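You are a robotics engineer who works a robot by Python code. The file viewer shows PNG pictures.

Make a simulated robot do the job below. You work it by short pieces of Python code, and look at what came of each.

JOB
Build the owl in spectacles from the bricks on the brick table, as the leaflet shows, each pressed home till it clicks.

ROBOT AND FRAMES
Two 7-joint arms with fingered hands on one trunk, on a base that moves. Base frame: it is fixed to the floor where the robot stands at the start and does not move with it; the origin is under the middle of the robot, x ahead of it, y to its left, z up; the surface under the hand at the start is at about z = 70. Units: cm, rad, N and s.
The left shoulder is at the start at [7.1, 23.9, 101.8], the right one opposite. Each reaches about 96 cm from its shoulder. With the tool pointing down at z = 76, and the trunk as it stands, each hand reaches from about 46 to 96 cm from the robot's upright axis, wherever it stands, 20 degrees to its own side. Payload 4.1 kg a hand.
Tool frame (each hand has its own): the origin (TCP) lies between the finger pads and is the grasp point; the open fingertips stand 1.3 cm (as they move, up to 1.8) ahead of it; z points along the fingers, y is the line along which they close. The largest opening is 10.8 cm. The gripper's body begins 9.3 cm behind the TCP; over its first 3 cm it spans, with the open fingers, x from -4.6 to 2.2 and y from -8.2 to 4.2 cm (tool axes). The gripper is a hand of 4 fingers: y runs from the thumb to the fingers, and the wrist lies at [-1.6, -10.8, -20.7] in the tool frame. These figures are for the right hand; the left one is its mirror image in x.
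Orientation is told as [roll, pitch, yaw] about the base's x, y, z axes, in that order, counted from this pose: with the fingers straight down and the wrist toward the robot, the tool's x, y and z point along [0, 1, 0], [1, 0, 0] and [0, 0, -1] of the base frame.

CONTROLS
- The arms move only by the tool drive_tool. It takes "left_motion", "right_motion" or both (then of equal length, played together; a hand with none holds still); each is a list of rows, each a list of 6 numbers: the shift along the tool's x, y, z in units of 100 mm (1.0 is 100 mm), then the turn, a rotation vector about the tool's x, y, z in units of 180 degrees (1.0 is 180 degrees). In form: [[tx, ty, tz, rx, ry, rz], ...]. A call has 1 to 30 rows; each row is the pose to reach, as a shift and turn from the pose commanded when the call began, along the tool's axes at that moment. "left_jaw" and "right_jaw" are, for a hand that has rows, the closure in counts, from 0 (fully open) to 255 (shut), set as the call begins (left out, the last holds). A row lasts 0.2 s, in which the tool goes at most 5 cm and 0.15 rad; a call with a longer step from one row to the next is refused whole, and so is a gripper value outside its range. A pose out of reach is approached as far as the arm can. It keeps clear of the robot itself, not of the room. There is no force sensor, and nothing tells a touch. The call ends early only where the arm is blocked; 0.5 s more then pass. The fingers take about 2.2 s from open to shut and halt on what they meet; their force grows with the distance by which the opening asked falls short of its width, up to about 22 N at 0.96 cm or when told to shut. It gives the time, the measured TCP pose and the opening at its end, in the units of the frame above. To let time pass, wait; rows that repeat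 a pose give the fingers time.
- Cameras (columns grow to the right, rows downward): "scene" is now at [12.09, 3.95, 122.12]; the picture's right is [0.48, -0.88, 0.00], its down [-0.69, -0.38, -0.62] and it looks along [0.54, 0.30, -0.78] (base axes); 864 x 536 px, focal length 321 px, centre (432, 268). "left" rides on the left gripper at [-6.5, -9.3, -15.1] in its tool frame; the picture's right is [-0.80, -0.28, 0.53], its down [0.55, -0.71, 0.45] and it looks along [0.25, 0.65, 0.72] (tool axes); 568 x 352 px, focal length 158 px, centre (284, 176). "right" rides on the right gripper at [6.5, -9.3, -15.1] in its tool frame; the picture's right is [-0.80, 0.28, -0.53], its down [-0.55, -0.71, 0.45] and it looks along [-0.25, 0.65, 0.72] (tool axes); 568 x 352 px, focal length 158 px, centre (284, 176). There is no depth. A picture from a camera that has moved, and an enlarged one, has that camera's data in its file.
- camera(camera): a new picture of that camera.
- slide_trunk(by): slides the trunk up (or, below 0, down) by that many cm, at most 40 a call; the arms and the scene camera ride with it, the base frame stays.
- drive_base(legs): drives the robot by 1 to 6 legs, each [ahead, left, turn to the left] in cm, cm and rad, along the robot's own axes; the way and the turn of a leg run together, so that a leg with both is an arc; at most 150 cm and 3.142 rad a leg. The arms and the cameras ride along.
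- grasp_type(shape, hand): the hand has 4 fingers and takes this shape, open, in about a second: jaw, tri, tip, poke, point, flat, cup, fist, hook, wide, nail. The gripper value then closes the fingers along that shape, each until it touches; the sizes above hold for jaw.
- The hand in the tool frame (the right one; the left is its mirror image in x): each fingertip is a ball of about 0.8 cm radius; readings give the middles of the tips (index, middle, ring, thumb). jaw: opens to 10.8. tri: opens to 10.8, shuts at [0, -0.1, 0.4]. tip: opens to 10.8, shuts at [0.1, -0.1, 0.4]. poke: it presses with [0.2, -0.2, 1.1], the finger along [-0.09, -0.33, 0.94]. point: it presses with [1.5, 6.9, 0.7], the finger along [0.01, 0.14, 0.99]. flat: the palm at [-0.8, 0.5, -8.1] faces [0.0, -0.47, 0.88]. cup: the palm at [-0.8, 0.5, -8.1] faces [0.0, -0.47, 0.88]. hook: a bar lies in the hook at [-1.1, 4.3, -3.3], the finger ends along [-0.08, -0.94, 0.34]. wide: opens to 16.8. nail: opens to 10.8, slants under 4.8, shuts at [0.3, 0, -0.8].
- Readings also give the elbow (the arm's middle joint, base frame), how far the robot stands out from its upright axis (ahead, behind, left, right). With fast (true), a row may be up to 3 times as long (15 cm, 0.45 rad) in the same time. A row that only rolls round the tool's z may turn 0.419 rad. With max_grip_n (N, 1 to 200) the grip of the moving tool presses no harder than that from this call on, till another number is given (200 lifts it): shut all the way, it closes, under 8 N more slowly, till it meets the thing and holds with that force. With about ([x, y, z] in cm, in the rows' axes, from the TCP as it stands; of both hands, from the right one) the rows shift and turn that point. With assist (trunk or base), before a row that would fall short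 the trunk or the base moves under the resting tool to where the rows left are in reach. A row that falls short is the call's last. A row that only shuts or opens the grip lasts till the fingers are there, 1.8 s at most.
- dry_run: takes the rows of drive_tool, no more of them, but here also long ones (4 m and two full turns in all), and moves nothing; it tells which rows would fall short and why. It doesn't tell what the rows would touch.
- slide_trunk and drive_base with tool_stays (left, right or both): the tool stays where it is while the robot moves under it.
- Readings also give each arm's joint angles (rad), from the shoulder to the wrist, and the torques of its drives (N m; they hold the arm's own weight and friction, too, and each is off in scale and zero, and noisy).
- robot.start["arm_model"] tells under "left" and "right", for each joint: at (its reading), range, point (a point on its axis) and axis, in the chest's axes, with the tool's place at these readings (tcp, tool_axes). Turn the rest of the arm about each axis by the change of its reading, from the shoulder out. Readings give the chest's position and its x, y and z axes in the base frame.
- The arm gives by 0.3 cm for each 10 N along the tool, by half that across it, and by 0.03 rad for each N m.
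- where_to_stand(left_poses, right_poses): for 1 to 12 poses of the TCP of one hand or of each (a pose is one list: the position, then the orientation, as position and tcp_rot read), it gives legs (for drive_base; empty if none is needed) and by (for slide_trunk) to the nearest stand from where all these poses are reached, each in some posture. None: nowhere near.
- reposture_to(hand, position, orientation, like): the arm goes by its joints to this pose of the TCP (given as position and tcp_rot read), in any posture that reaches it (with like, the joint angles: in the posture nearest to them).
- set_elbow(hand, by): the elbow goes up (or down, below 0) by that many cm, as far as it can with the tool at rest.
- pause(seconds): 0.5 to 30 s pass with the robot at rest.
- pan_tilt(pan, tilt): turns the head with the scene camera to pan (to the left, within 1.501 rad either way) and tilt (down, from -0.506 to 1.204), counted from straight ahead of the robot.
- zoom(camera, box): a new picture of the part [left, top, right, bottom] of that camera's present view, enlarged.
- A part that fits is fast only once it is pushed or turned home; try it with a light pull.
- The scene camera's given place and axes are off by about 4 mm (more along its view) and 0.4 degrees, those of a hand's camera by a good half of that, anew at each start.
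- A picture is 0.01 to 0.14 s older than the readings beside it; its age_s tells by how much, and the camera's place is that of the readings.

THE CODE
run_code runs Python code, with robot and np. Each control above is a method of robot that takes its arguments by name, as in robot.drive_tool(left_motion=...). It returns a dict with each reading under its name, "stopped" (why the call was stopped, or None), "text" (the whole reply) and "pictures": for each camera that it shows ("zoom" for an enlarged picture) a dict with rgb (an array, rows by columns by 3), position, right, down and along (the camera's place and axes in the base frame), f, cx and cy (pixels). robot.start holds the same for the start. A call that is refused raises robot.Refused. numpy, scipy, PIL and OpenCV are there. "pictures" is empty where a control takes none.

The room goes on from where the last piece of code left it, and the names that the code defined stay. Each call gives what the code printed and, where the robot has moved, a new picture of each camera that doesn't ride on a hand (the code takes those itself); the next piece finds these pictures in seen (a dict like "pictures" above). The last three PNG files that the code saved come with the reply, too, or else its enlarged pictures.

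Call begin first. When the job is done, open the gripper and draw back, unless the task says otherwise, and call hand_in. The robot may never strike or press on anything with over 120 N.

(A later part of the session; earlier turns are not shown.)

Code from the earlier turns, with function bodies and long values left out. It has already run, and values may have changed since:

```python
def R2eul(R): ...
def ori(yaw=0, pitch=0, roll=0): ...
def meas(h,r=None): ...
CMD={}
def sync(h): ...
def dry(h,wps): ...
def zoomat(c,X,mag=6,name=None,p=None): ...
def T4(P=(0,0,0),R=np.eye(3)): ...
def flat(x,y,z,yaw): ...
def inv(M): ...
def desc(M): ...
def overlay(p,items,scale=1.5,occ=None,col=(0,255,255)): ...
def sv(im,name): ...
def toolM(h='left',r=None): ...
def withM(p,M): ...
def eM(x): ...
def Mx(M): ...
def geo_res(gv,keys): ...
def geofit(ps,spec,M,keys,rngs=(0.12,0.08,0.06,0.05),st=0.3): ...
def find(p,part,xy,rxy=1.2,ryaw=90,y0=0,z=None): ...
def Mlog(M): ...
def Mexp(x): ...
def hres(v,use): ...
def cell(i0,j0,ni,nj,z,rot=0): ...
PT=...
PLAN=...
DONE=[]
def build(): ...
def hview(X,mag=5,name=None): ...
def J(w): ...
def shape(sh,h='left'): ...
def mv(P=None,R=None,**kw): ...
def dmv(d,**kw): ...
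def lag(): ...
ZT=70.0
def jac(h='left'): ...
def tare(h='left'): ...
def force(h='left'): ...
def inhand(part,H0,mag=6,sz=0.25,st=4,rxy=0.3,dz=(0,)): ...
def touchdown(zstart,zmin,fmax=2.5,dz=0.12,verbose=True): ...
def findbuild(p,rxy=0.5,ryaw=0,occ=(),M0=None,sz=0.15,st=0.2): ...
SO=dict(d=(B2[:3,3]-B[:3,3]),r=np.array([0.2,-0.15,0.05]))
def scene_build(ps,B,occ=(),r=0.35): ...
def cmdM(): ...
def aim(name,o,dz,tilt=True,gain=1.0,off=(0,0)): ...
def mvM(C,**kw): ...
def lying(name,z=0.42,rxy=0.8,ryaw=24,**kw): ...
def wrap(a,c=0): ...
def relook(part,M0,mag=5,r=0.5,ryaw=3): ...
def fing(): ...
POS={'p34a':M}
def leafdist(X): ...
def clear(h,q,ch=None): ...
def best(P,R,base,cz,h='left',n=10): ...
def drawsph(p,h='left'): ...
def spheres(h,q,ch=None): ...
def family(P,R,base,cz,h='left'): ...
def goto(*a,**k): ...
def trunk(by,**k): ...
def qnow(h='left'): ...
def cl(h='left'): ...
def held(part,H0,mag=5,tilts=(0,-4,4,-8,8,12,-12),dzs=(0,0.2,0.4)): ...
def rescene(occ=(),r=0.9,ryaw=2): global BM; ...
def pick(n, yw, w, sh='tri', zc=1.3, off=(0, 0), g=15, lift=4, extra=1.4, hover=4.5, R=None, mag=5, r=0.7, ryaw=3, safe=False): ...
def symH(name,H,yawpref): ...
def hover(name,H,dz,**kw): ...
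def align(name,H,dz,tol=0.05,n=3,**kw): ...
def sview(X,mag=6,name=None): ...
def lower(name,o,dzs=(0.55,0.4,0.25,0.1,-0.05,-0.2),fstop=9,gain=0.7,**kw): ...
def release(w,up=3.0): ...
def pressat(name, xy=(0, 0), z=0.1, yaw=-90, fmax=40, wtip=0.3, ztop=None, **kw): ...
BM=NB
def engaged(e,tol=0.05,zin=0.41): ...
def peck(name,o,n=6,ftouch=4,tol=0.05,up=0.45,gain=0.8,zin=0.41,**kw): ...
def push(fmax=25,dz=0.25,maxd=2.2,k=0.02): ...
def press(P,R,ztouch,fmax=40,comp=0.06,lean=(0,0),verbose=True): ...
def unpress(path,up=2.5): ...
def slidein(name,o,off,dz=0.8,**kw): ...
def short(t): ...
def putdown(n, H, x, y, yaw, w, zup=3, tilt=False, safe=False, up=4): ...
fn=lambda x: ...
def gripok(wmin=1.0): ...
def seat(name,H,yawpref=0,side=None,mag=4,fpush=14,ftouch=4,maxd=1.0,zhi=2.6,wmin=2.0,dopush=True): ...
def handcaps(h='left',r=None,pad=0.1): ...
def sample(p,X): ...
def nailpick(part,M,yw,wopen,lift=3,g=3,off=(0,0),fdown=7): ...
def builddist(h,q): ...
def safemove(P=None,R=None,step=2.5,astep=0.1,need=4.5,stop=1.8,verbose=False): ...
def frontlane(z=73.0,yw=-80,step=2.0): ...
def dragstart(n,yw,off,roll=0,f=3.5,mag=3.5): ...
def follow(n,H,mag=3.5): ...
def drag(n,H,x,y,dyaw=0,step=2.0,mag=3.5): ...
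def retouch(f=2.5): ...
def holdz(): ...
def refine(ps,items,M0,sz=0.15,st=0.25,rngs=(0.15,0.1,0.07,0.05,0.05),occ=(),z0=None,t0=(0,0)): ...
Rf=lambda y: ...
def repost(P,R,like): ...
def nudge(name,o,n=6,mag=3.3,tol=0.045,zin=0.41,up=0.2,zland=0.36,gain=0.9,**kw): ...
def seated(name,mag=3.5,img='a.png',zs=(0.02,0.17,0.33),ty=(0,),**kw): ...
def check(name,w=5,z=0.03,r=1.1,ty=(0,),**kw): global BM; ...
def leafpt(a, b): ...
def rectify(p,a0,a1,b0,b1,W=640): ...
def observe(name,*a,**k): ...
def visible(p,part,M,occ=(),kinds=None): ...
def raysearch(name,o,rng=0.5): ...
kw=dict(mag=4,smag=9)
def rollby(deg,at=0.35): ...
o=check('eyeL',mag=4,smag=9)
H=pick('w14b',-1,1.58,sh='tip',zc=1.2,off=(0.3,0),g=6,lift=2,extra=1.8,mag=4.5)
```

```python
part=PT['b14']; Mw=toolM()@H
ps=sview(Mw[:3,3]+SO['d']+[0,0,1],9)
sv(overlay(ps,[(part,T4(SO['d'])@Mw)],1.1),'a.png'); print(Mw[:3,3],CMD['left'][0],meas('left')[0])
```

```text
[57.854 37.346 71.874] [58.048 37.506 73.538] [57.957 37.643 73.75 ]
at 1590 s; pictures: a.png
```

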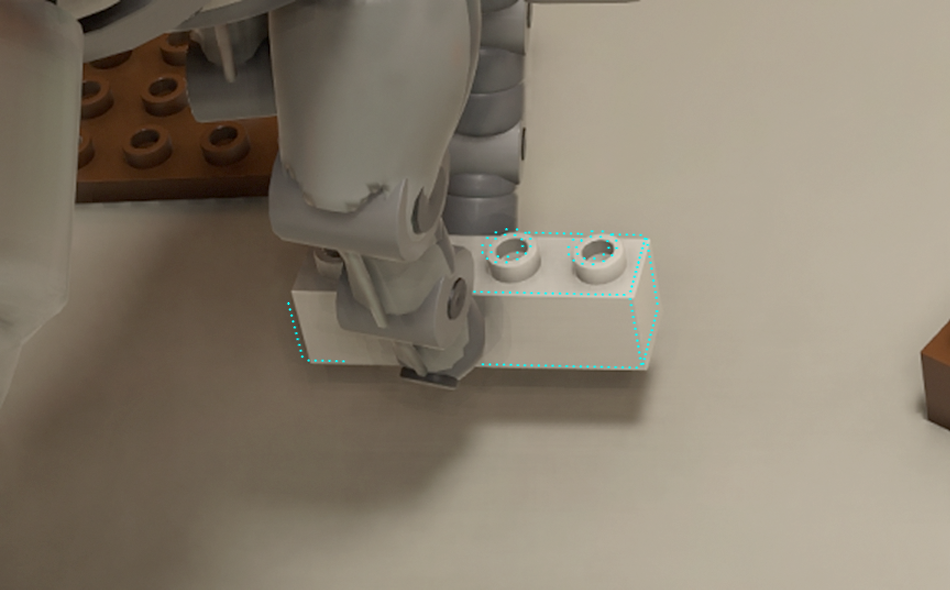

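```python
H=symH('backR',H,0); C=BM@T4((0,0,2.0))@PLAN['backR'][1]@inv(H); print(desc(C))
mv((64,33,76),step=1.8); gripok(0.6); mv((70,30,C[2,3]+0.5),step=1.8); gripok(0.6)
safemove(C[:3,3]+[0,0,0.5],C[:3,:3],step=2,need=3.5); gripok(0.6)
hover('backR',H,1.2,step=1,hold=1); print(cl(),fing())
o=observe('backR',H,mag=4); H=raysearch('backR',o); o=observe('backR',H,mag=4); print(desc(o['H']))
```

```text
pos [72.07  16.106 83.475] rpy [179.37   0.63  90.53]
safemove ok: least leaflet 5.0 wall 11.5 q [ 1.52  0.49 -1.14  1.66  0.94 -1.6   1.43]
{'leaf': (np.float64(4.4), 'fore'), 'wall': np.float64(11.5), 'table': np.float64(13.7)} w 1.17 idx [-0.09  1.2   0.37] th [ 0.05 -1.66  0.32]
backR err [ 0.07 -0.02  1.52  0.26  0.39 -0.14] fit 0.79 ['0.82/181', '0.93/202'] B [ 71.23  18.94  70.69 -90.43]
ray -1.1102230246251565e-16 [-0.02 -0.02 -0.01  0.02  0.07  0.16  0.28  0.41  0.55  0.65  0.68  0.63  0.52  0.38  0.24  0.13  0.06  0.01 -0.    0.    0.02]
backR err [ 0.07 -0.03  1.52  0.28  0.4  -0.11] fit 0.78 ['0.81/182', '0.93/202'] B [ 71.23  18.94  70.69 -90.44]
pos [-0.292 -0.111  1.843] rpy [ 179.33   -0.59 -179.11]
at 1600 s; pictures: scene, a.png
```

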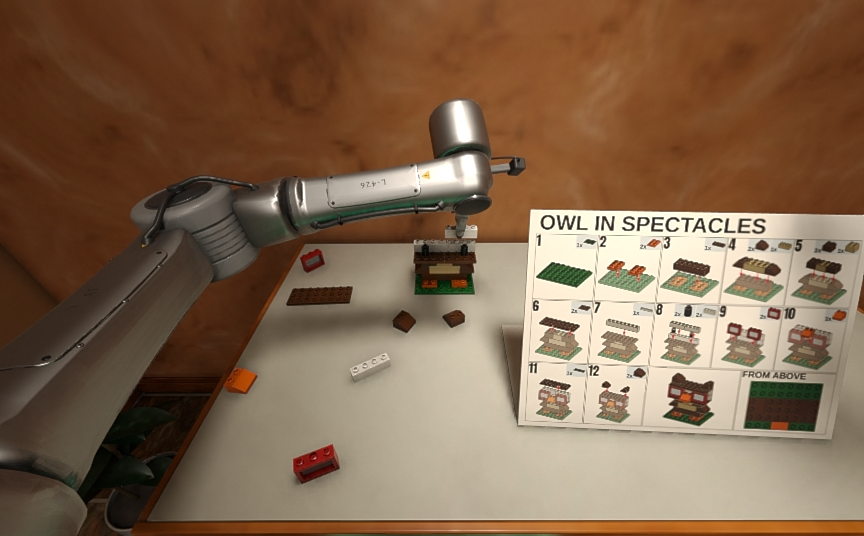

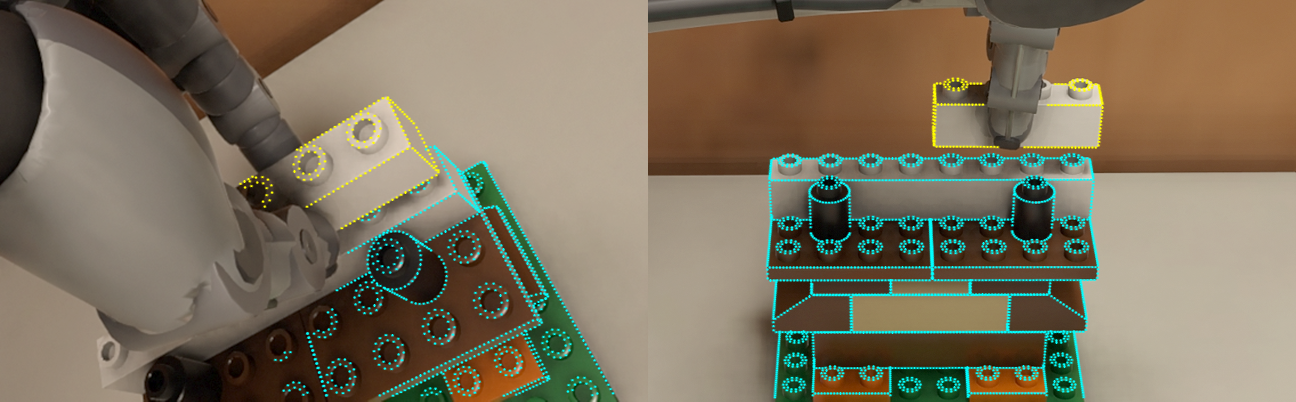

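```python
def seat2(name,o,mag=4,fpush=10,ftouch=3.5,maxd=0.9,wmin=0.6,dopush=True,n=5,gain=0.65,**k):
    mvM(aim(name,o,0.8,gain=0.8),step=0.6,hold=1); o=observe(name,o['H'],mag=mag,**k); gripok(wmin)
    o=lower(name,o,fstop=ftouch-0.9,mag=mag,gain=0.75,**k); gripok(wmin)
    o=peck(name,o,n=n,mag=mag,ftouch=ftouch,up=0.25,gain=gain,**k); gripok(wmin)
    if o['ok'] and dopush:
        push(fpush,dz=0.2,maxd=maxd); o=observe(name,M=T4((0,0,min(o['e'][2],0.25)))@PLAN[name][1],mag=mag,sp=(0.25,2),search=0,**k); o['ok']=True
    return o
o=seat2('backR',o); print(o['ok'],cl())
```

```text
backR err [-0.05  0.08  0.76  0.15 -0.    0.  ] fit 0.74 ['0.78/181', '0.91/202'] B [ 71.19  18.96  70.73 -90.43]
lower 0.40:0(-0,1) 0.25:3(1,-0) w 1.12 idx [-0.09  1.2   0.37] th [ 0.05 -1.66  0.32]
backR err [ 0.    0.03  0.33  1.24 -0.11  0.12] fit 0.74 ['0.76/182', '0.96/176'] B [ 71.07  18.97  70.61 -90.69]
push -0.2/0.23/5(1,0) -0.4/0.29/8(0,0) -0.6/0.08/9(2,0) -0.8/-0.14/10(1,0) -1.0/-0.44/9(1,0) w 1.11 idx [-0.09  1.16  0.38] th [-0.07 -1.59  0.28]
backR err [ 0.    0.02  0.3   1.54 -0.24  0.17] fit 0.76 ['0.77/188', '0.92/162'] B [ 71.    18.88  70.61 -90.66]
True {'leaf': (np.float64(3.7), 'hand'), 'wall': np.float64(11.7), 'table': np.float64(11.9)}
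at 1605 s; pictures: scene, a.png
```

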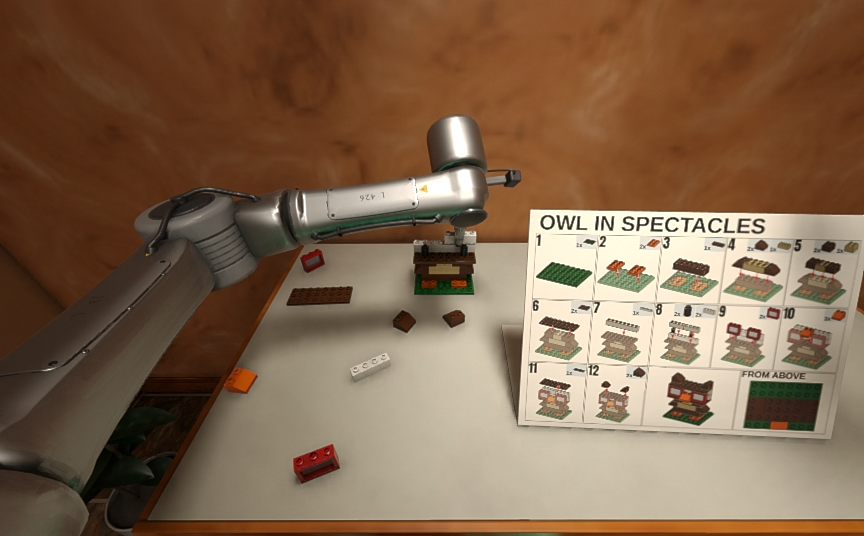

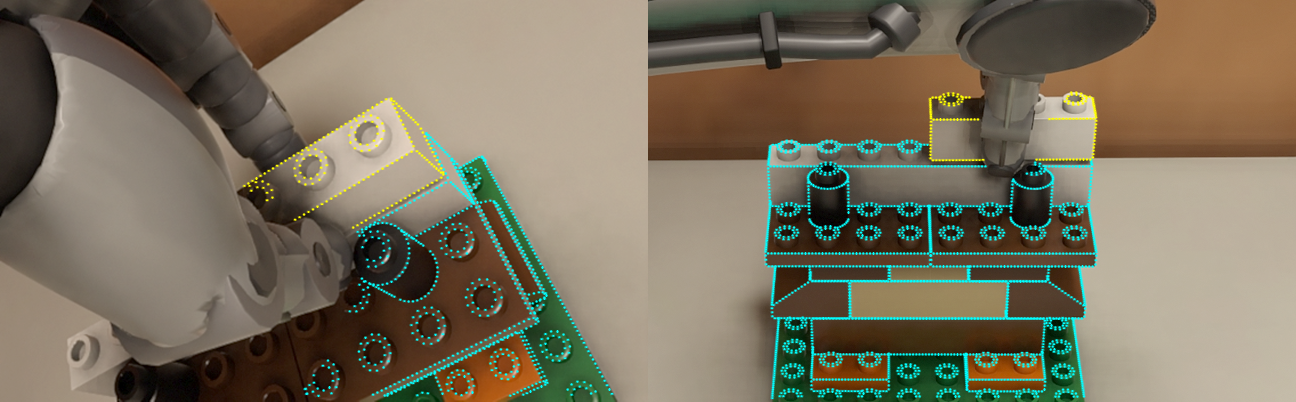

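```python
release(3.0,up=3.2)
o=observe('backR',M=o['Mr'],mag=4,search=0,sp=(0.2,3))
```

```text
backR err [-0.01  0.03  0.31  1.81 -0.25  0.17] fit 0.76 ['0.78/199', '0.93/229'] B [ 71.13  19.    70.69 -90.94]
at 1609 s; pictures: scene, a.png
```

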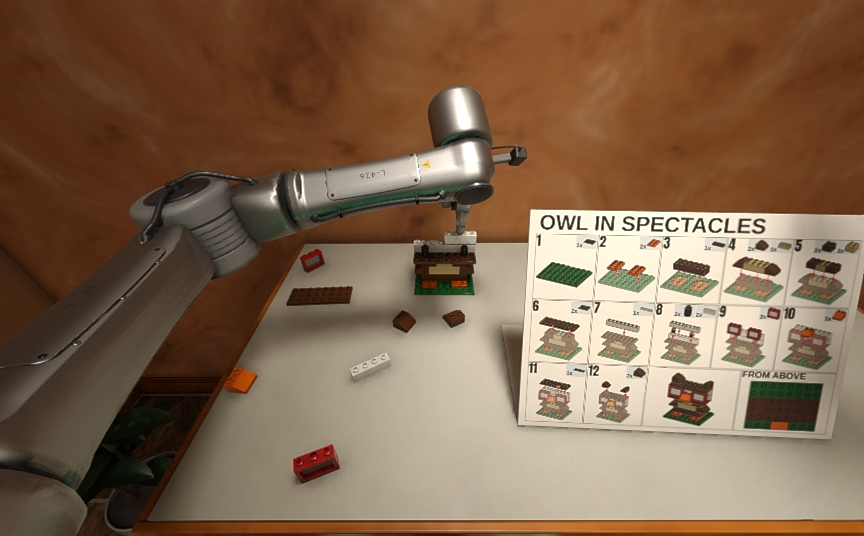

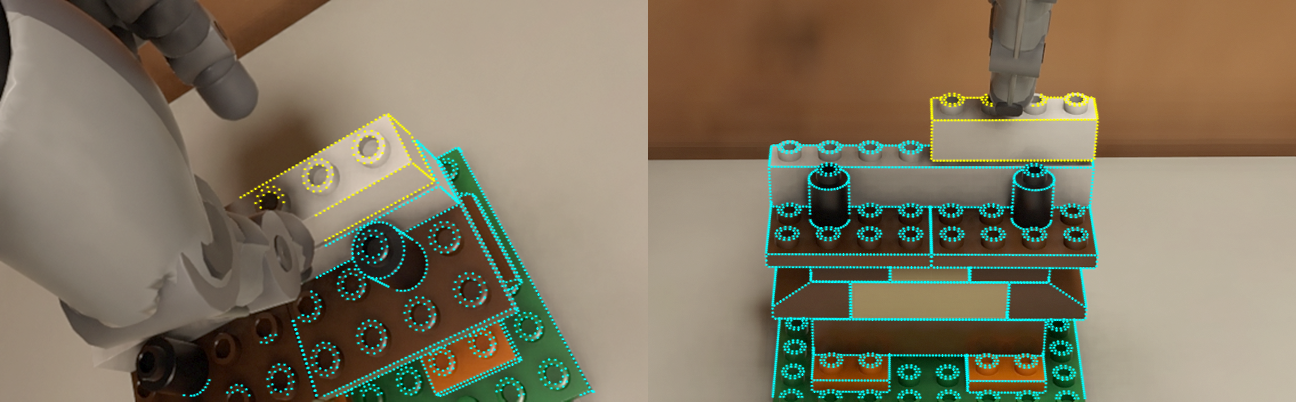

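```python
safemove(CMD['left'][0]+[0,1.0,1.5],ori(-90),need=3.5)
pressat('backR',(0,0),z=0.3,yaw=-90,fmax=35,wtip=0.1)
o=check('backR',mag=4)
```

```text
safemove ok: least leaflet 5.4 wall 6.5 q [ 1.49  0.51 -0.86  1.28  1.76 -1.38 -0.52]
press -0.3/0.23/8(-1,1) -0.9/-0.08/12(0,-2) -1.5/-0.10/23(3,-2) -2.0/-0.17/36(4,-2)
backR err [ 0.01 -0.02  0.01  0.09  0.    0.  ] fit 0.79 ['0.81/312', '0.98/253'] B [ 71.    18.94  70.64 -90.94]
at 1631 s; pictures: scene, a.png
```

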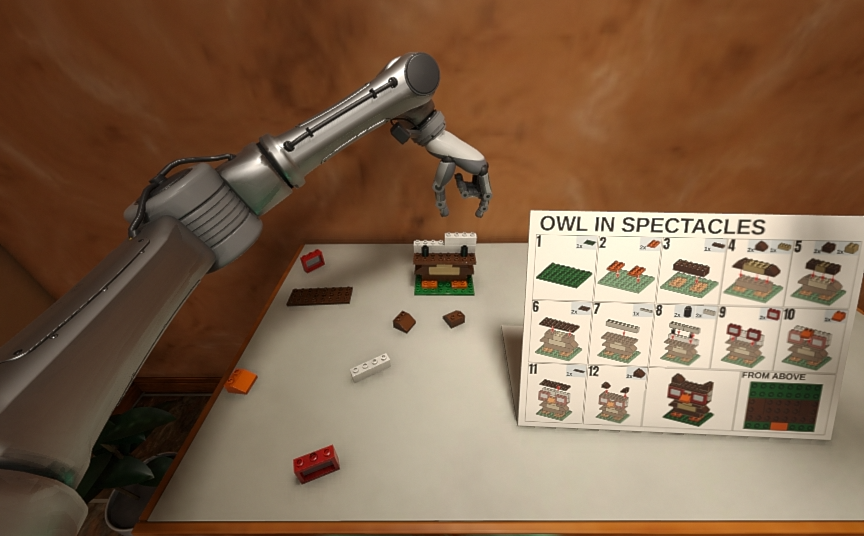

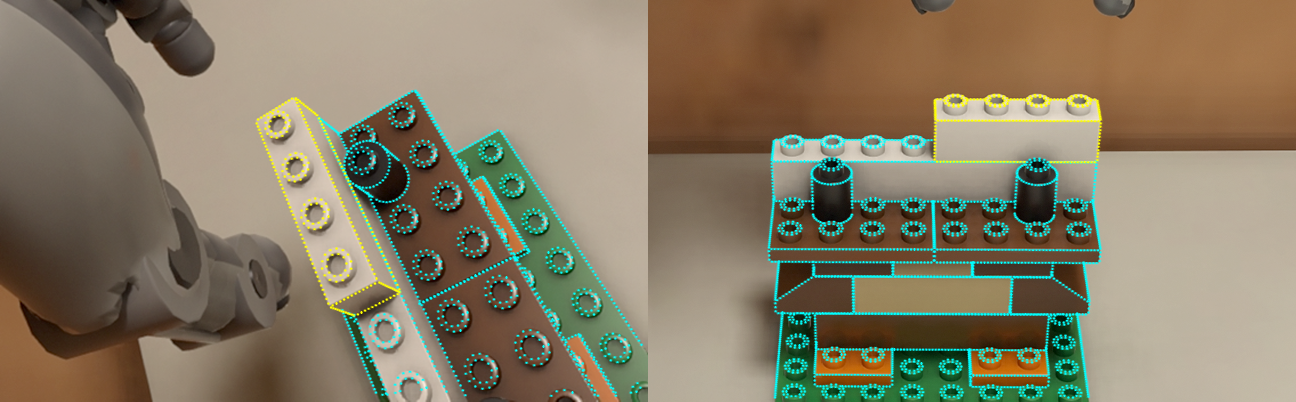

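```python
DONE.append('backR')
safemove((64,28,90),ori(-45),need=3); safemove((54,33,83),ori(15),need=3)
print(dry('left',[((48,31.8,76.2),ori(30)),((48,31.8,71.5),ori(30))])[:300])
H=pick('w14a',30,1.58,sh='tip',zc=1.1,off=(0.3,0),g=6,lift=2,extra=1.8,mag=4.5)
print(cl(),qnow().round(2))
```

```text
safemove ok: least leaflet 14.0 wall 8.3 q [ 1.44  0.96 -0.92  2.02  1.42 -1.29  0.61]
safemove ok: least leaflet 14.3 wall 19.9 q [ 1.49  0.98 -1.18  2.48  1.14 -1.83  2.  ]
left hand would fall short: row 1, 2 (row 1: joint 4, 6 at its end (1 is at the shoulder); short by 6.7 cm and 0.192 rad; another posture of the arm reaches the last pose; with assist the robot looks for a place from which the rows are in reach)
left fingertips at the last pose, as now bent (base fr
found pos [47.854 31.663 69.999] rpy [  0.07   0.   -60.06] 0.85 {'leaf': (np.float64(13.3), 'hand'), 'wall': np.float64(31.5), 'table': np.float64(11.9)}
shut w 0.00 idx [-0.21  0.36  0.42] th [-0.12 -0.67  0.22] [ 1.9  0.1 -1.3]
H pos [ 0.69  -4.593  6.104] rpy [-179.26   -0.08  169.38] 0.85
lifted w 0.00 idx [-0.21  0.36  0.42] th [-0.12 -0.67  0.22] H pos [ 0.543 -4.611  6.082] rpy [-179.62   -2.56  168.71] 0.25
{'leaf': (np.float64(12.6), 'hand'), 'wall': np.float64(31.5), 'table': np.float64(9.0)} [ 1.3   0.86 -1.14  2.52  1.02 -2.01  2.1 ]
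at 1651 s; pictures: scene, a.png
```

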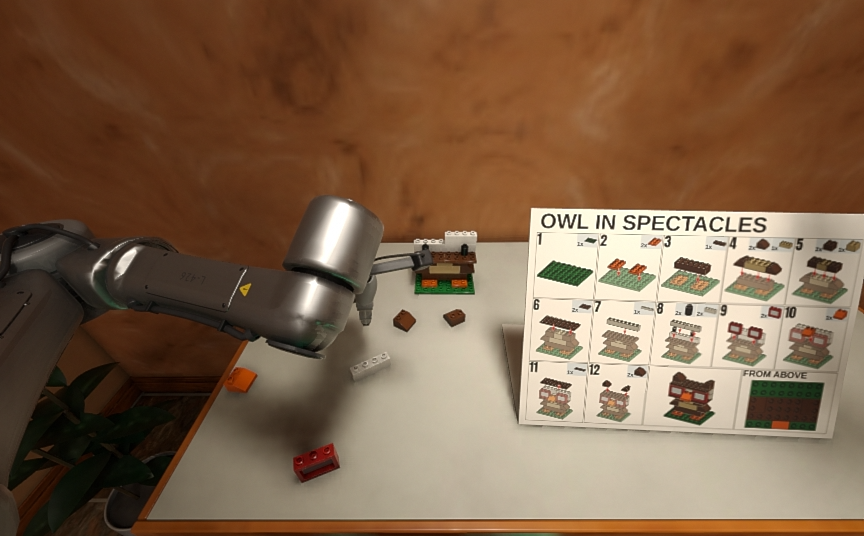

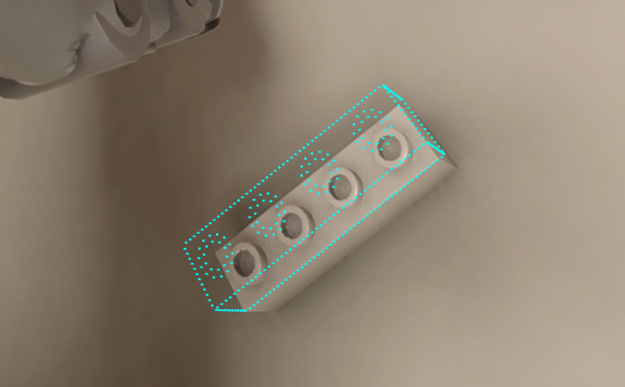

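```python
sync('left'); print(CMD['left'][0],np.degrees(R2eul(CMD['left'][1])))
mv((58,33,82),ori(15),jaw=J(3.4),step=2.5); print(lag(),qnow().round(2))
goto(-9,22.1); print(CMD['left'][0],cl())
t=dry('left',[((48,31.8,76.2),ori(30)),((48,31.8,71.5),ori(30))]); print(t[:200])
if 'every row' in t:
    POS['w14a']=flat(47.9,31.7,ZT,-60)
    H=pick('w14a',30,1.58,sh='tip',zc=1.1,off=(0.3,0),g=6,lift=2,extra=1.8,mag=4.5,r=0.9)
    print(cl(),qnow().round(2))
```

```text
[52.43  32.484 78.11 ] [ 0.     0.229 19.423]
[0.005 0.181 0.02 ] [ 1.5   0.98 -1.25  2.36  1.09 -1.74  1.92]
base T [-8.942 21.897  0.001]
[47.796 34.016 82.05 ] {'leaf': (np.float64(17.7), 'hand'), 'wall': np.float64(36.2), 'table': np.float64(13.0)}
every row is in reach
left fingertips at the last pose, as now bent (base frame): [[37.5, 46.9, 71.2], [34.9, 45.3, 76.7], [33.3, 46.2, 77.5], [33.9, 43.2, 71.3]]
found pos [47.839 31.71  69.991] rpy [  0.01   0.   -60.16] 0.8 {'leaf': (np.float64(11.0), 'hand'), 'wall': np.float64(36.4), 'table': np.float64(6.7)}
shut w 1.54 idx [-0.09  1.53  0.39] th [-0.04 -1.29  0.22] [-0.3 -0.4  0.1]
H pos [0.369 0.203 1.466] rpy [178.66   0.57 179.16] 0.85
lifted w 1.23 idx [-0.09  1.53  0.39] th [-0.05 -1.32  0.29] H pos [0.363 0.164 1.47 ] rpy [179.43   0.62 178.78] 0.81
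{'leaf': (np.float64(10.4), 'hand'), 'wall': np.float64(36.4), 'table': np.float64(4.4)} [ 1.54  0.81 -1.53  2.28  1.03 -1.76  2.32]
at 1661 s; pictures: scene, a.png
```

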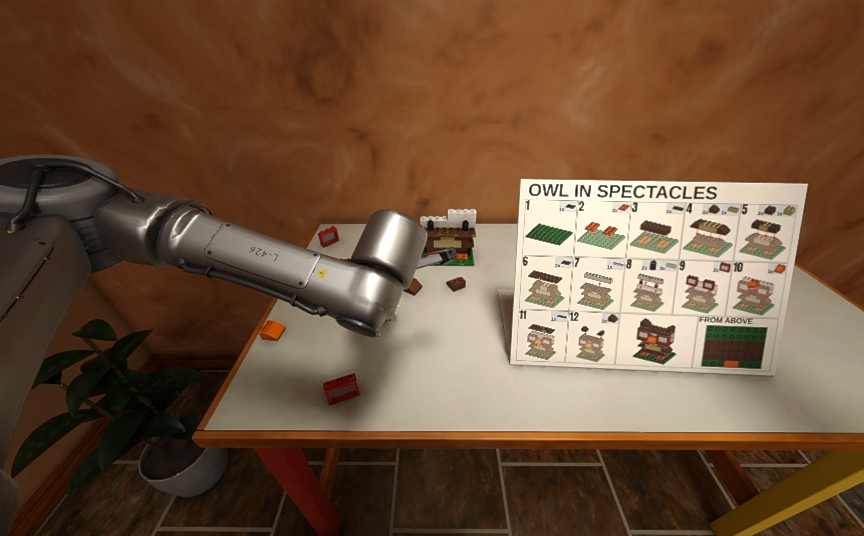

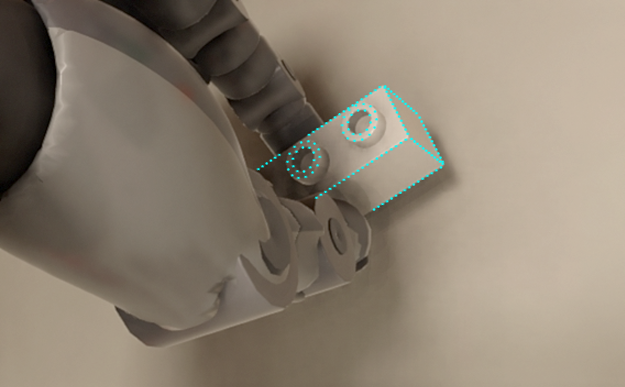

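```python
mv((49.5,35,75),ori(0),step=1.5); gripok(0.6)
goto(1.9,22.1); gripok(0.6); print(CMD['left'][0],cl())
H=symH('backL',H,0); C=BM@T4((-0.6,0,2.6))@PLAN['backL'][1]@inv(H); print(desc(C))
mv((65,34,77),ori(0),step=1.8); gripok(0.6); mv((70,31,C[2,3]),step=1.8); gripok(0.6)
safemove(C[:3,3],C[:3,:3],step=2,need=3.5); gripok(0.6); mv(hold=1)
rescene(occ=[(PT['b14'],toolM()@H)])
o=observe('backL',H,mag=4); H=raysearch('backL',o); o=observe('backL',H,mag=4); print(desc(o['H']))
```

```text
base T [ 2.049 22.408  0.002]
[60.041 35.087 74.99 ] {'leaf': (np.float64(16.7), 'hand'), 'wall': np.float64(23.4), 'table': np.float64(6.0)}
pos [71.671 22.352 83.664] rpy [179.45  -0.64  87.84]
safemove ok: least leaflet 7.5 wall 11.9 q [ 1.71  0.71 -1.45  1.81  1.12 -1.34  1.51]
build [ 70.96  18.95  70.68   0.17  -0.02 -90.92] 0.72 scene off [ 0.19 -0.15  0.45] 0.77
backL err [-0.44 -0.02  2.77  1.12  0.04 -0.66] fit 0.8 ['0.88/156', '0.98/176'] B [ 70.94  18.93  70.7  -91.09]
ray -1.1102230246251565e-16 [-0.02 -0.01  0.01  0.04  0.1   0.19  0.31  0.44  0.56  0.65  0.67  0.62  0.52  0.39  0.26  0.15  0.07  0.02 -0.01 -0.03 -0.03]
backL err [-0.44 -0.03  2.78  1.18  0.07 -0.51] fit 0.8 ['0.88/156', '0.97/176'] B [ 70.94  18.93  70.71 -91.12]
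pos [0.353 0.115 1.391] rpy [-179.18    0.59  179.28]
at 1672 s; pictures: scene, a.png
```

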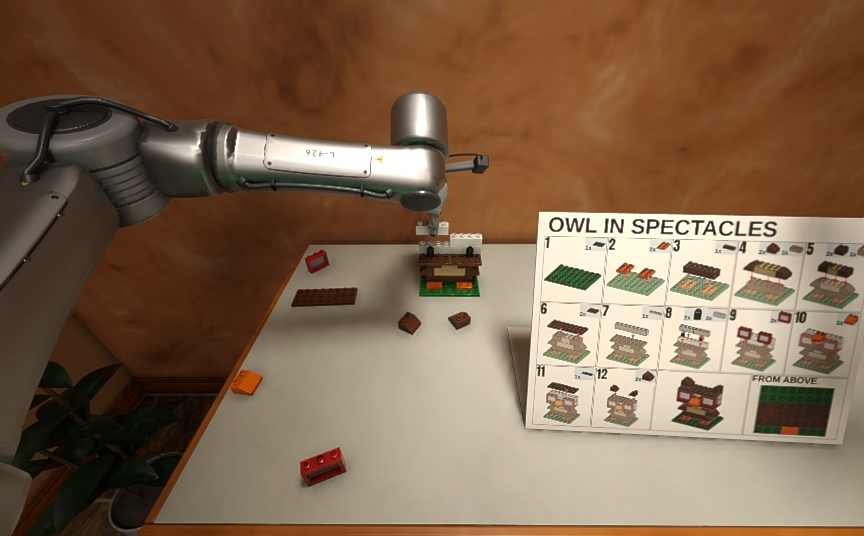

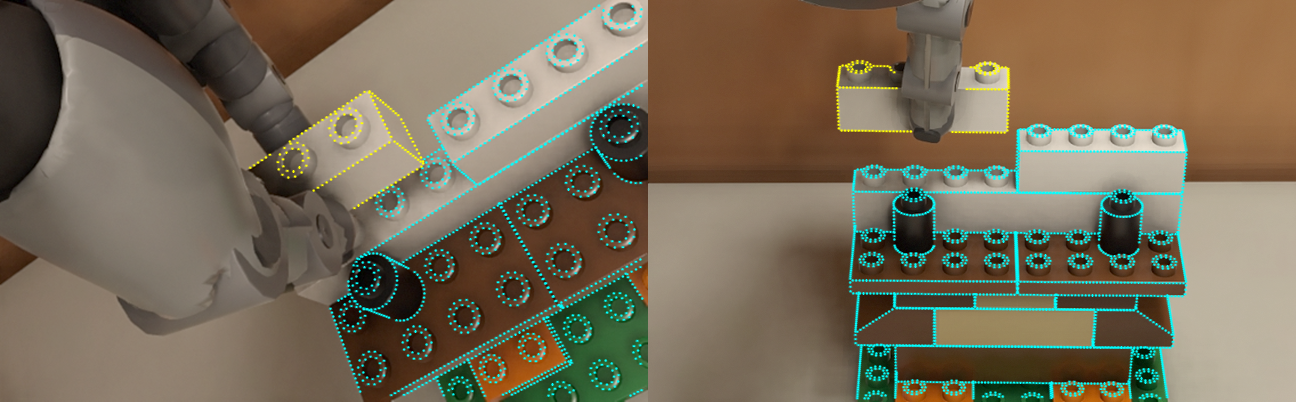

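```python
o=slidein('backL',o,(-0.3,0),dz=0.9,mag=4); gripok(0.6)
o=seat2('backL',o,fpush=7,maxd=0.5); print(o['ok'],cl())
```

```text
slid in, F [ 1.3 -0.1 -0.8]
backL err [-0.36 -0.01  0.72 -0.11  0.14  0.02] fit 0.78 ['0.89/157', '0.95/174'] B [ 70.99  19.04  70.73 -91.05]
backL err [-0.06  0.    0.83 -0.98 -0.08 -0.14] fit 0.78 ['0.89/142', '0.97/174'] B [ 71.01  18.98  70.69 -91.06]
lower 0.40:1(-0,-0) 0.25:1(1,-0) 0.10:3(1,-1) w 1.45 idx [-0.01  1.43  0.38] th [ 0.02 -1.29  0.28]
backL err [-0.03  0.03  0.34 -0.9   0.07 -0.15] fit 0.78 ['0.92/138', '0.96/169'] B [ 70.95  19.04  70.72 -90.87]
push -0.2/0.22/6(1,0) -0.4/0.09/7(-1,-1) w 1.47 idx [-0.01  1.43  0.38] th [-0.07 -1.27  0.31]
backL err [-0.02  0.04  0.31 -1.35  0.41 -0.08] fit 0.8 ['0.96/141', '0.95/172'] B [ 70.94  19.16  70.75 -90.92]
True {'leaf': (np.float64(7.3), 'hand'), 'wall': np.float64(11.5), 'table': np.float64(12.1)}
at 1680 s; pictures: scene, a.png
```

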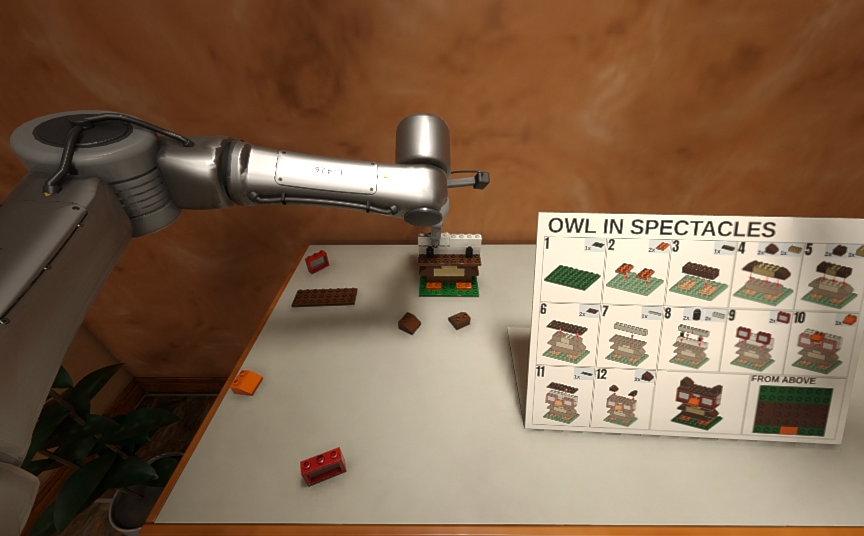

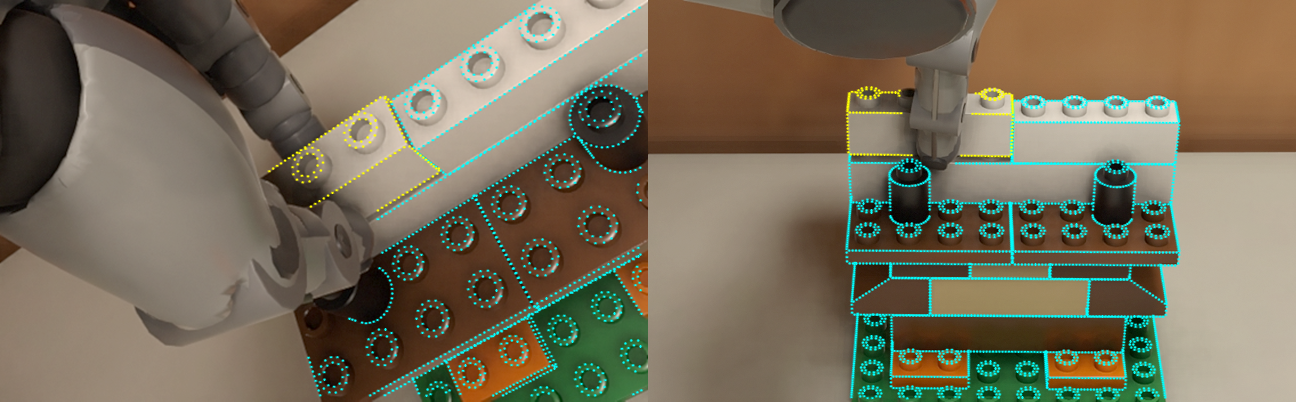

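```python
release(3.0,up=3.4)
o=observe('backL',M=o['Mr'],mag=4,search=0,sp=(0.2,3))
if engaged(o['e'],0.06,0.4):
    safemove(CMD['left'][0]+[0,0,1.5],ori(-90),need=3.5)
    pressat('backL',(0,0),z=0.3,yaw=-90,fmax=35,wtip=0.1)
    o=check('backL',mag=4)
```

```text
backL err [-0.03  0.02  0.33 -1.66  0.66  0.13] fit 0.77 ['0.90/188', '0.97/221'] B [ 71.02  19.03  70.77 -90.83]
safemove ok: least leaflet 8.2 wall 7.0 q [ 1.57  0.66 -1.08  1.35  1.97 -1.24 -0.57]
press -0.3/0.08/9(-2,0) -0.9/-0.23/14(-3,-1) -1.5/-0.14/26(2,-2) -1.9/-0.15/34(0,-1)
backL err [ 0.   -0.01  0.01 -0.21  0.09 -0.18] fit 0.76 ['0.86/312', '0.94/254'] B [ 71.04  19.    70.71 -90.86]
at 1706 s; pictures: scene, a.png
```

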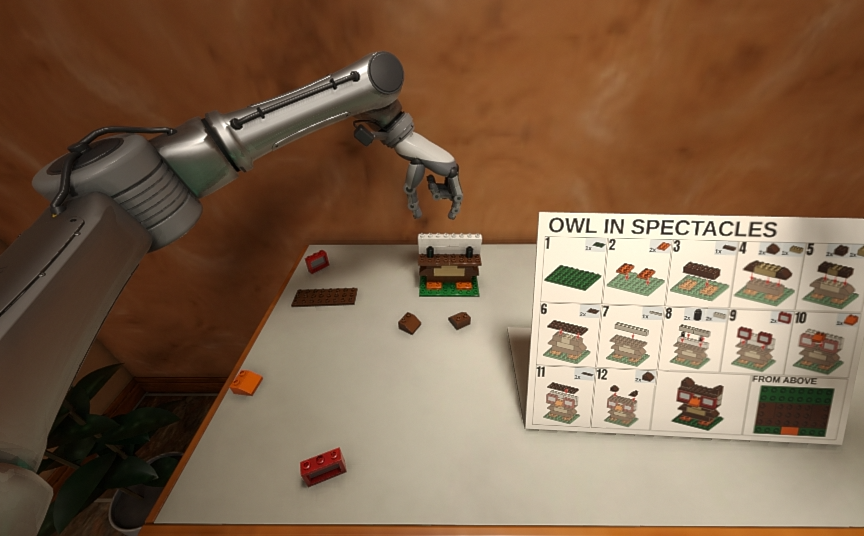

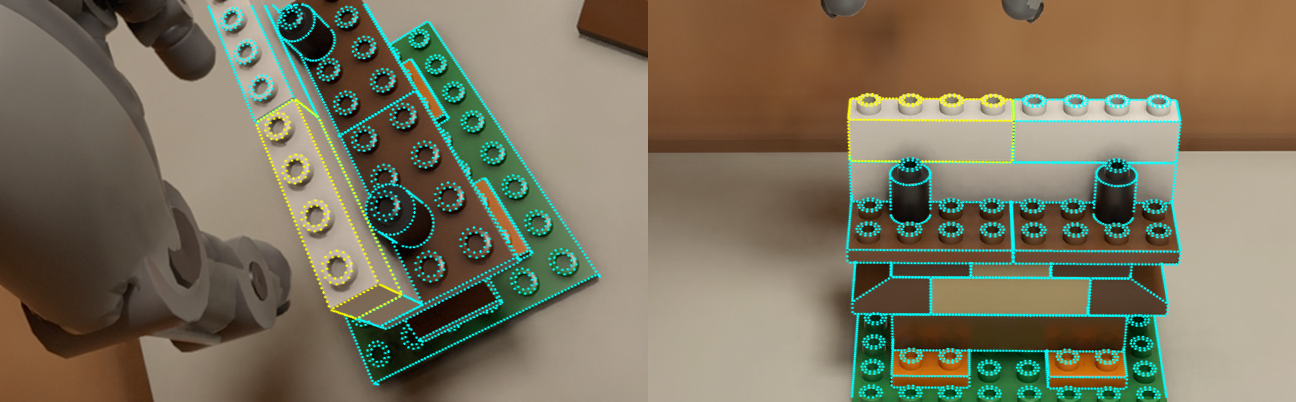

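```python
DONE.append('backL')
a=zoomat('scene',POS['win2'][:3,3]+[0,0,2.3],12); b=zoomat('scene',POS['win1'][:3,3]+[0,0,2.3],14)
c=robot.zoom(camera='scene',box=[722,305,850,384])['pictures']['zoom']['rgb']
d=robot.zoom(camera='scene',box=[650,368,760,436])['pictures']['zoom']['rgb']
import cv2
rs=lambda x:cv2.resize(np.asarray(x),(648,402),interpolation=cv2.INTER_AREA)
sv(np.vstack([np.hstack([rs(a['rgb']),rs(b['rgb'])]),np.hstack([rs(c),rs(d)])]),'a.png')
```

```text
at 1706 s; pictures: a.png
```

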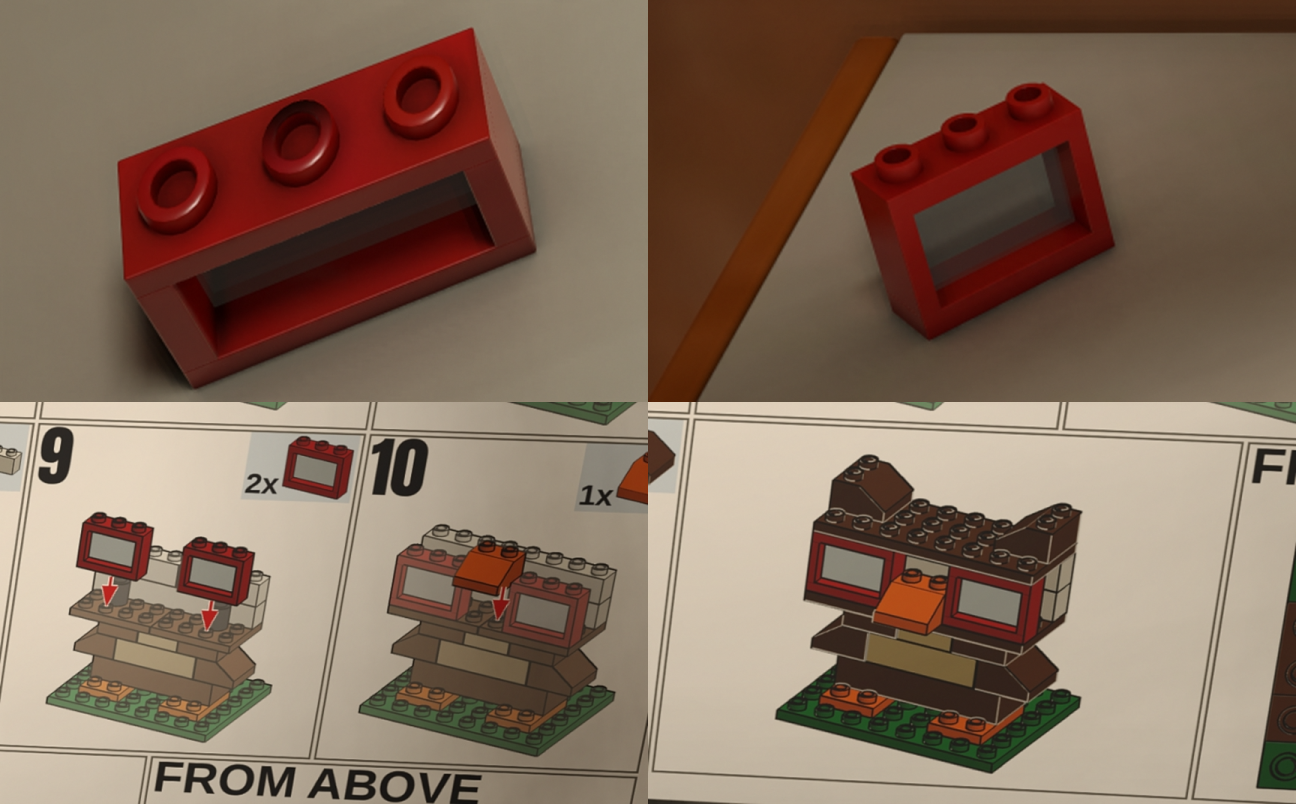

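```python
safemove((70,38,88),ori(-60),need=3); 
t=dry('left',[((76.7,49.6,79),ori(-43)),((76.7,49.6,73.2),ori(-43))]); print(t[:200])
if 'every row' in t:
    mv(jaw=J(6.4)); safemove((76.5,49.6,81),ori(-43),need=3)
    H=pick('win1',-42.7,4.78,sh='tip',zc=2.75,g=6,lift=2,extra=1.6,mag=4.5,r=0.9)
    print(cl(),qnow().round(2))
```

```text
safemove ok: least leaflet 18.8 wall 7.7 q [ 1.54  1.1  -1.16  1.73  1.84 -1.06 -0.08]
every row is in reach
left fingertips at the last pose, as now bent (base frame): [[60.7, 69.2, 72.6], [57.7, 71.6, 78.1], [58.1, 73.4, 79.0], [54.8, 72.3, 72.6]]
safemove ok: least leaflet 31.3 wall 6.3 q [ 1.41  1.15 -1.22  1.57  1.72 -0.96 -0.04]
found pos [76.29  49.502 69.97 ] rpy [  0.04   0.05 -42.77] 0.86 {'leaf': (np.float64(40.9), 'hand'), 'wall': np.float64(6.0), 'table': np.float64(8.6)}
shut w 4.12 idx [0.   2.45 0.41] th [ 0.29 -3.46  0.3 ] [0.  0.2 0.6]
H pos [ 0.075 -0.294  2.917] rpy [-179.85    0.15   90.65] 0.88
lifted w 4.13 idx [0.   2.45 0.41] th [ 0.29 -3.46  0.3 ] H pos [ 0.093 -0.261  2.973] rpy [-179.88    0.3    90.68] 0.89
{'leaf': (np.float64(40.3), 'hand'), 'wall': np.float64(6.7), 'table': np.float64(6.0)} [ 1.35  1.14 -1.29  1.61  1.66 -0.84 -0.01]
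at 1723 s; pictures: scene, a.png
```

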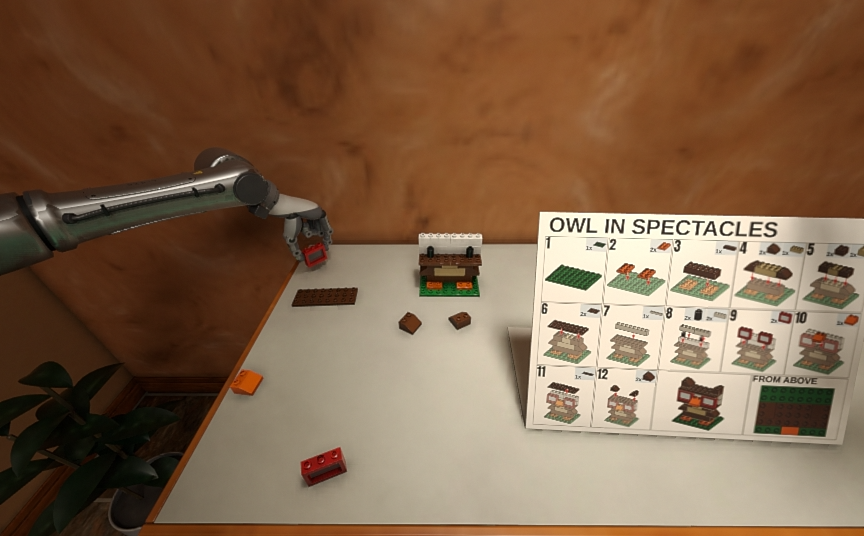

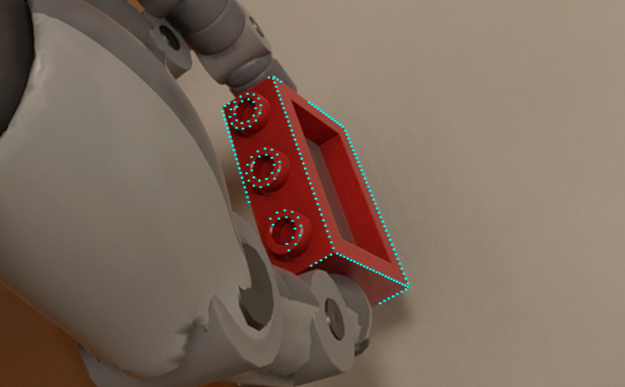

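```python
mv((70,38,76),ori(-70),step=1.8); gripok(3.5)
H=symH('winR',H,-90); C=BM@T4((0,-2.5,1.6))@PLAN['winR'][1]@inv(H); print(desc(C))
mv((66,32,C[2,3]),C[:3,:3],step=1.8); gripok(3.5); safemove(C[:3,3],C[:3,:3],step=2,need=3.5); gripok(3.5)
mvM(BM@T4((0,-0.5,1.2))@PLAN['winR'][1]@inv(H),step=1.0,hold=1); print(cl(),fing())
o=observe('winR',H,mag=4); H=raysearch('winR',o); o=observe('winR',H,mag=4); print(desc(o['H']))
```

```text
pos [65.99  14.798 82.251] rpy [-179.7     0.11   -0.17]
safemove ok: least leaflet 8.6 wall 12.1 q [ 1.58  0.61 -1.18  1.56  1.88 -1.07 -0.36]
{'leaf': (np.float64(10.5), 'hand'), 'wall': np.float64(10.3), 'table': np.float64(12.4)} w 4.27 idx [0.02 2.42 0.39] th [ 0.29 -3.4   0.23]
winR err [ 0.02 -0.58  0.97 -0.13  0.88 -0.64] fit 0.7 ['0.76/212', '0.53/238'] B [ 70.98  19.1   70.67 -90.79]
ray -0.10000000000000009 [ 0.24  0.27  0.29  0.33  0.37  0.42  0.46  0.49  0.5   0.47  0.42  0.35  0.25  0.14  0.06  0.01 -0.02 -0.03 -0.02 -0.01 -0.01]
winR err [ 0.   -0.59  0.98  0.01  0.97 -0.64] fit 0.74 ['0.75/212', '0.53/242'] B [ 70.98  19.1   70.67 -90.73]
pos [ 0.076 -0.338  2.888] rpy [-179.88   -0.31   91.01]
at 1735 s; pictures: scene, a.png
```

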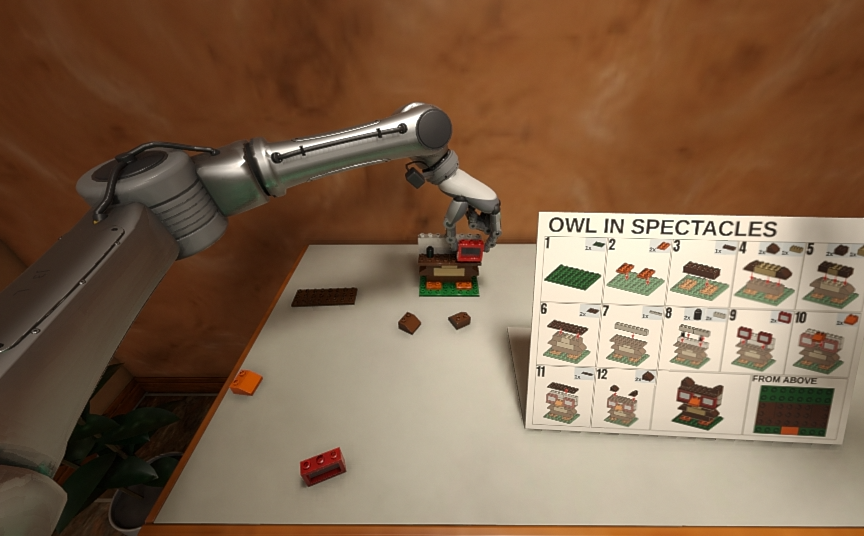

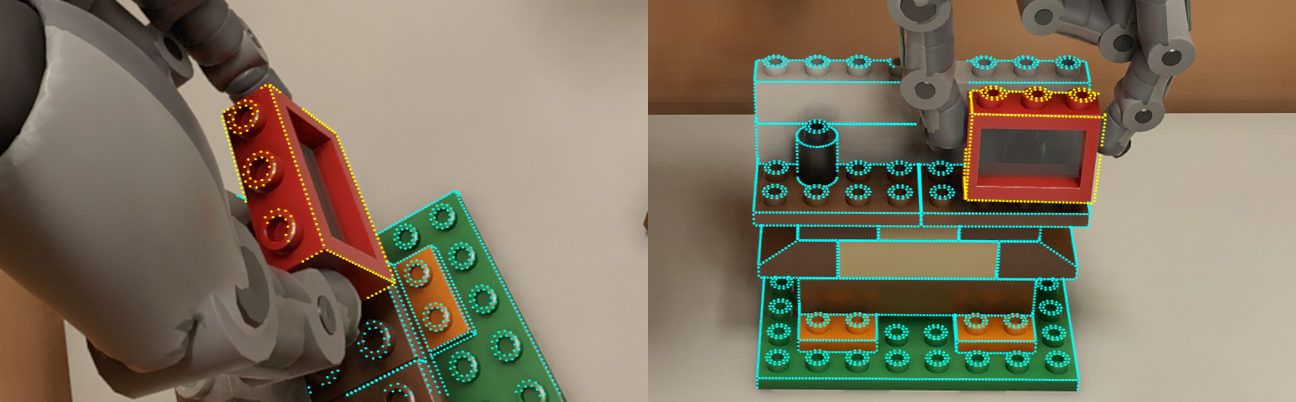

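```python
part=PT['win']
o=observe('winR',o['H'],mag=4,smag=10,sp=(0.25,4),search=0)
p,ps=o['pics']; Ms=o['Bs']@o['Mr']
im=overlay(ps,[(part,Ms,(255,255,0))]+[(q,o['Bs']@m) for q,m in build()],1.5)
sv(im,'b.png')
```

```text
winR err [ 0.02 -0.58  0.97 -0.27  1.11 -0.66] fit 0.76 ['0.75/209', '0.55/235'] B [ 70.99  19.09  70.65 -90.79]
at 1735 s; pictures: a.png, b.png
```

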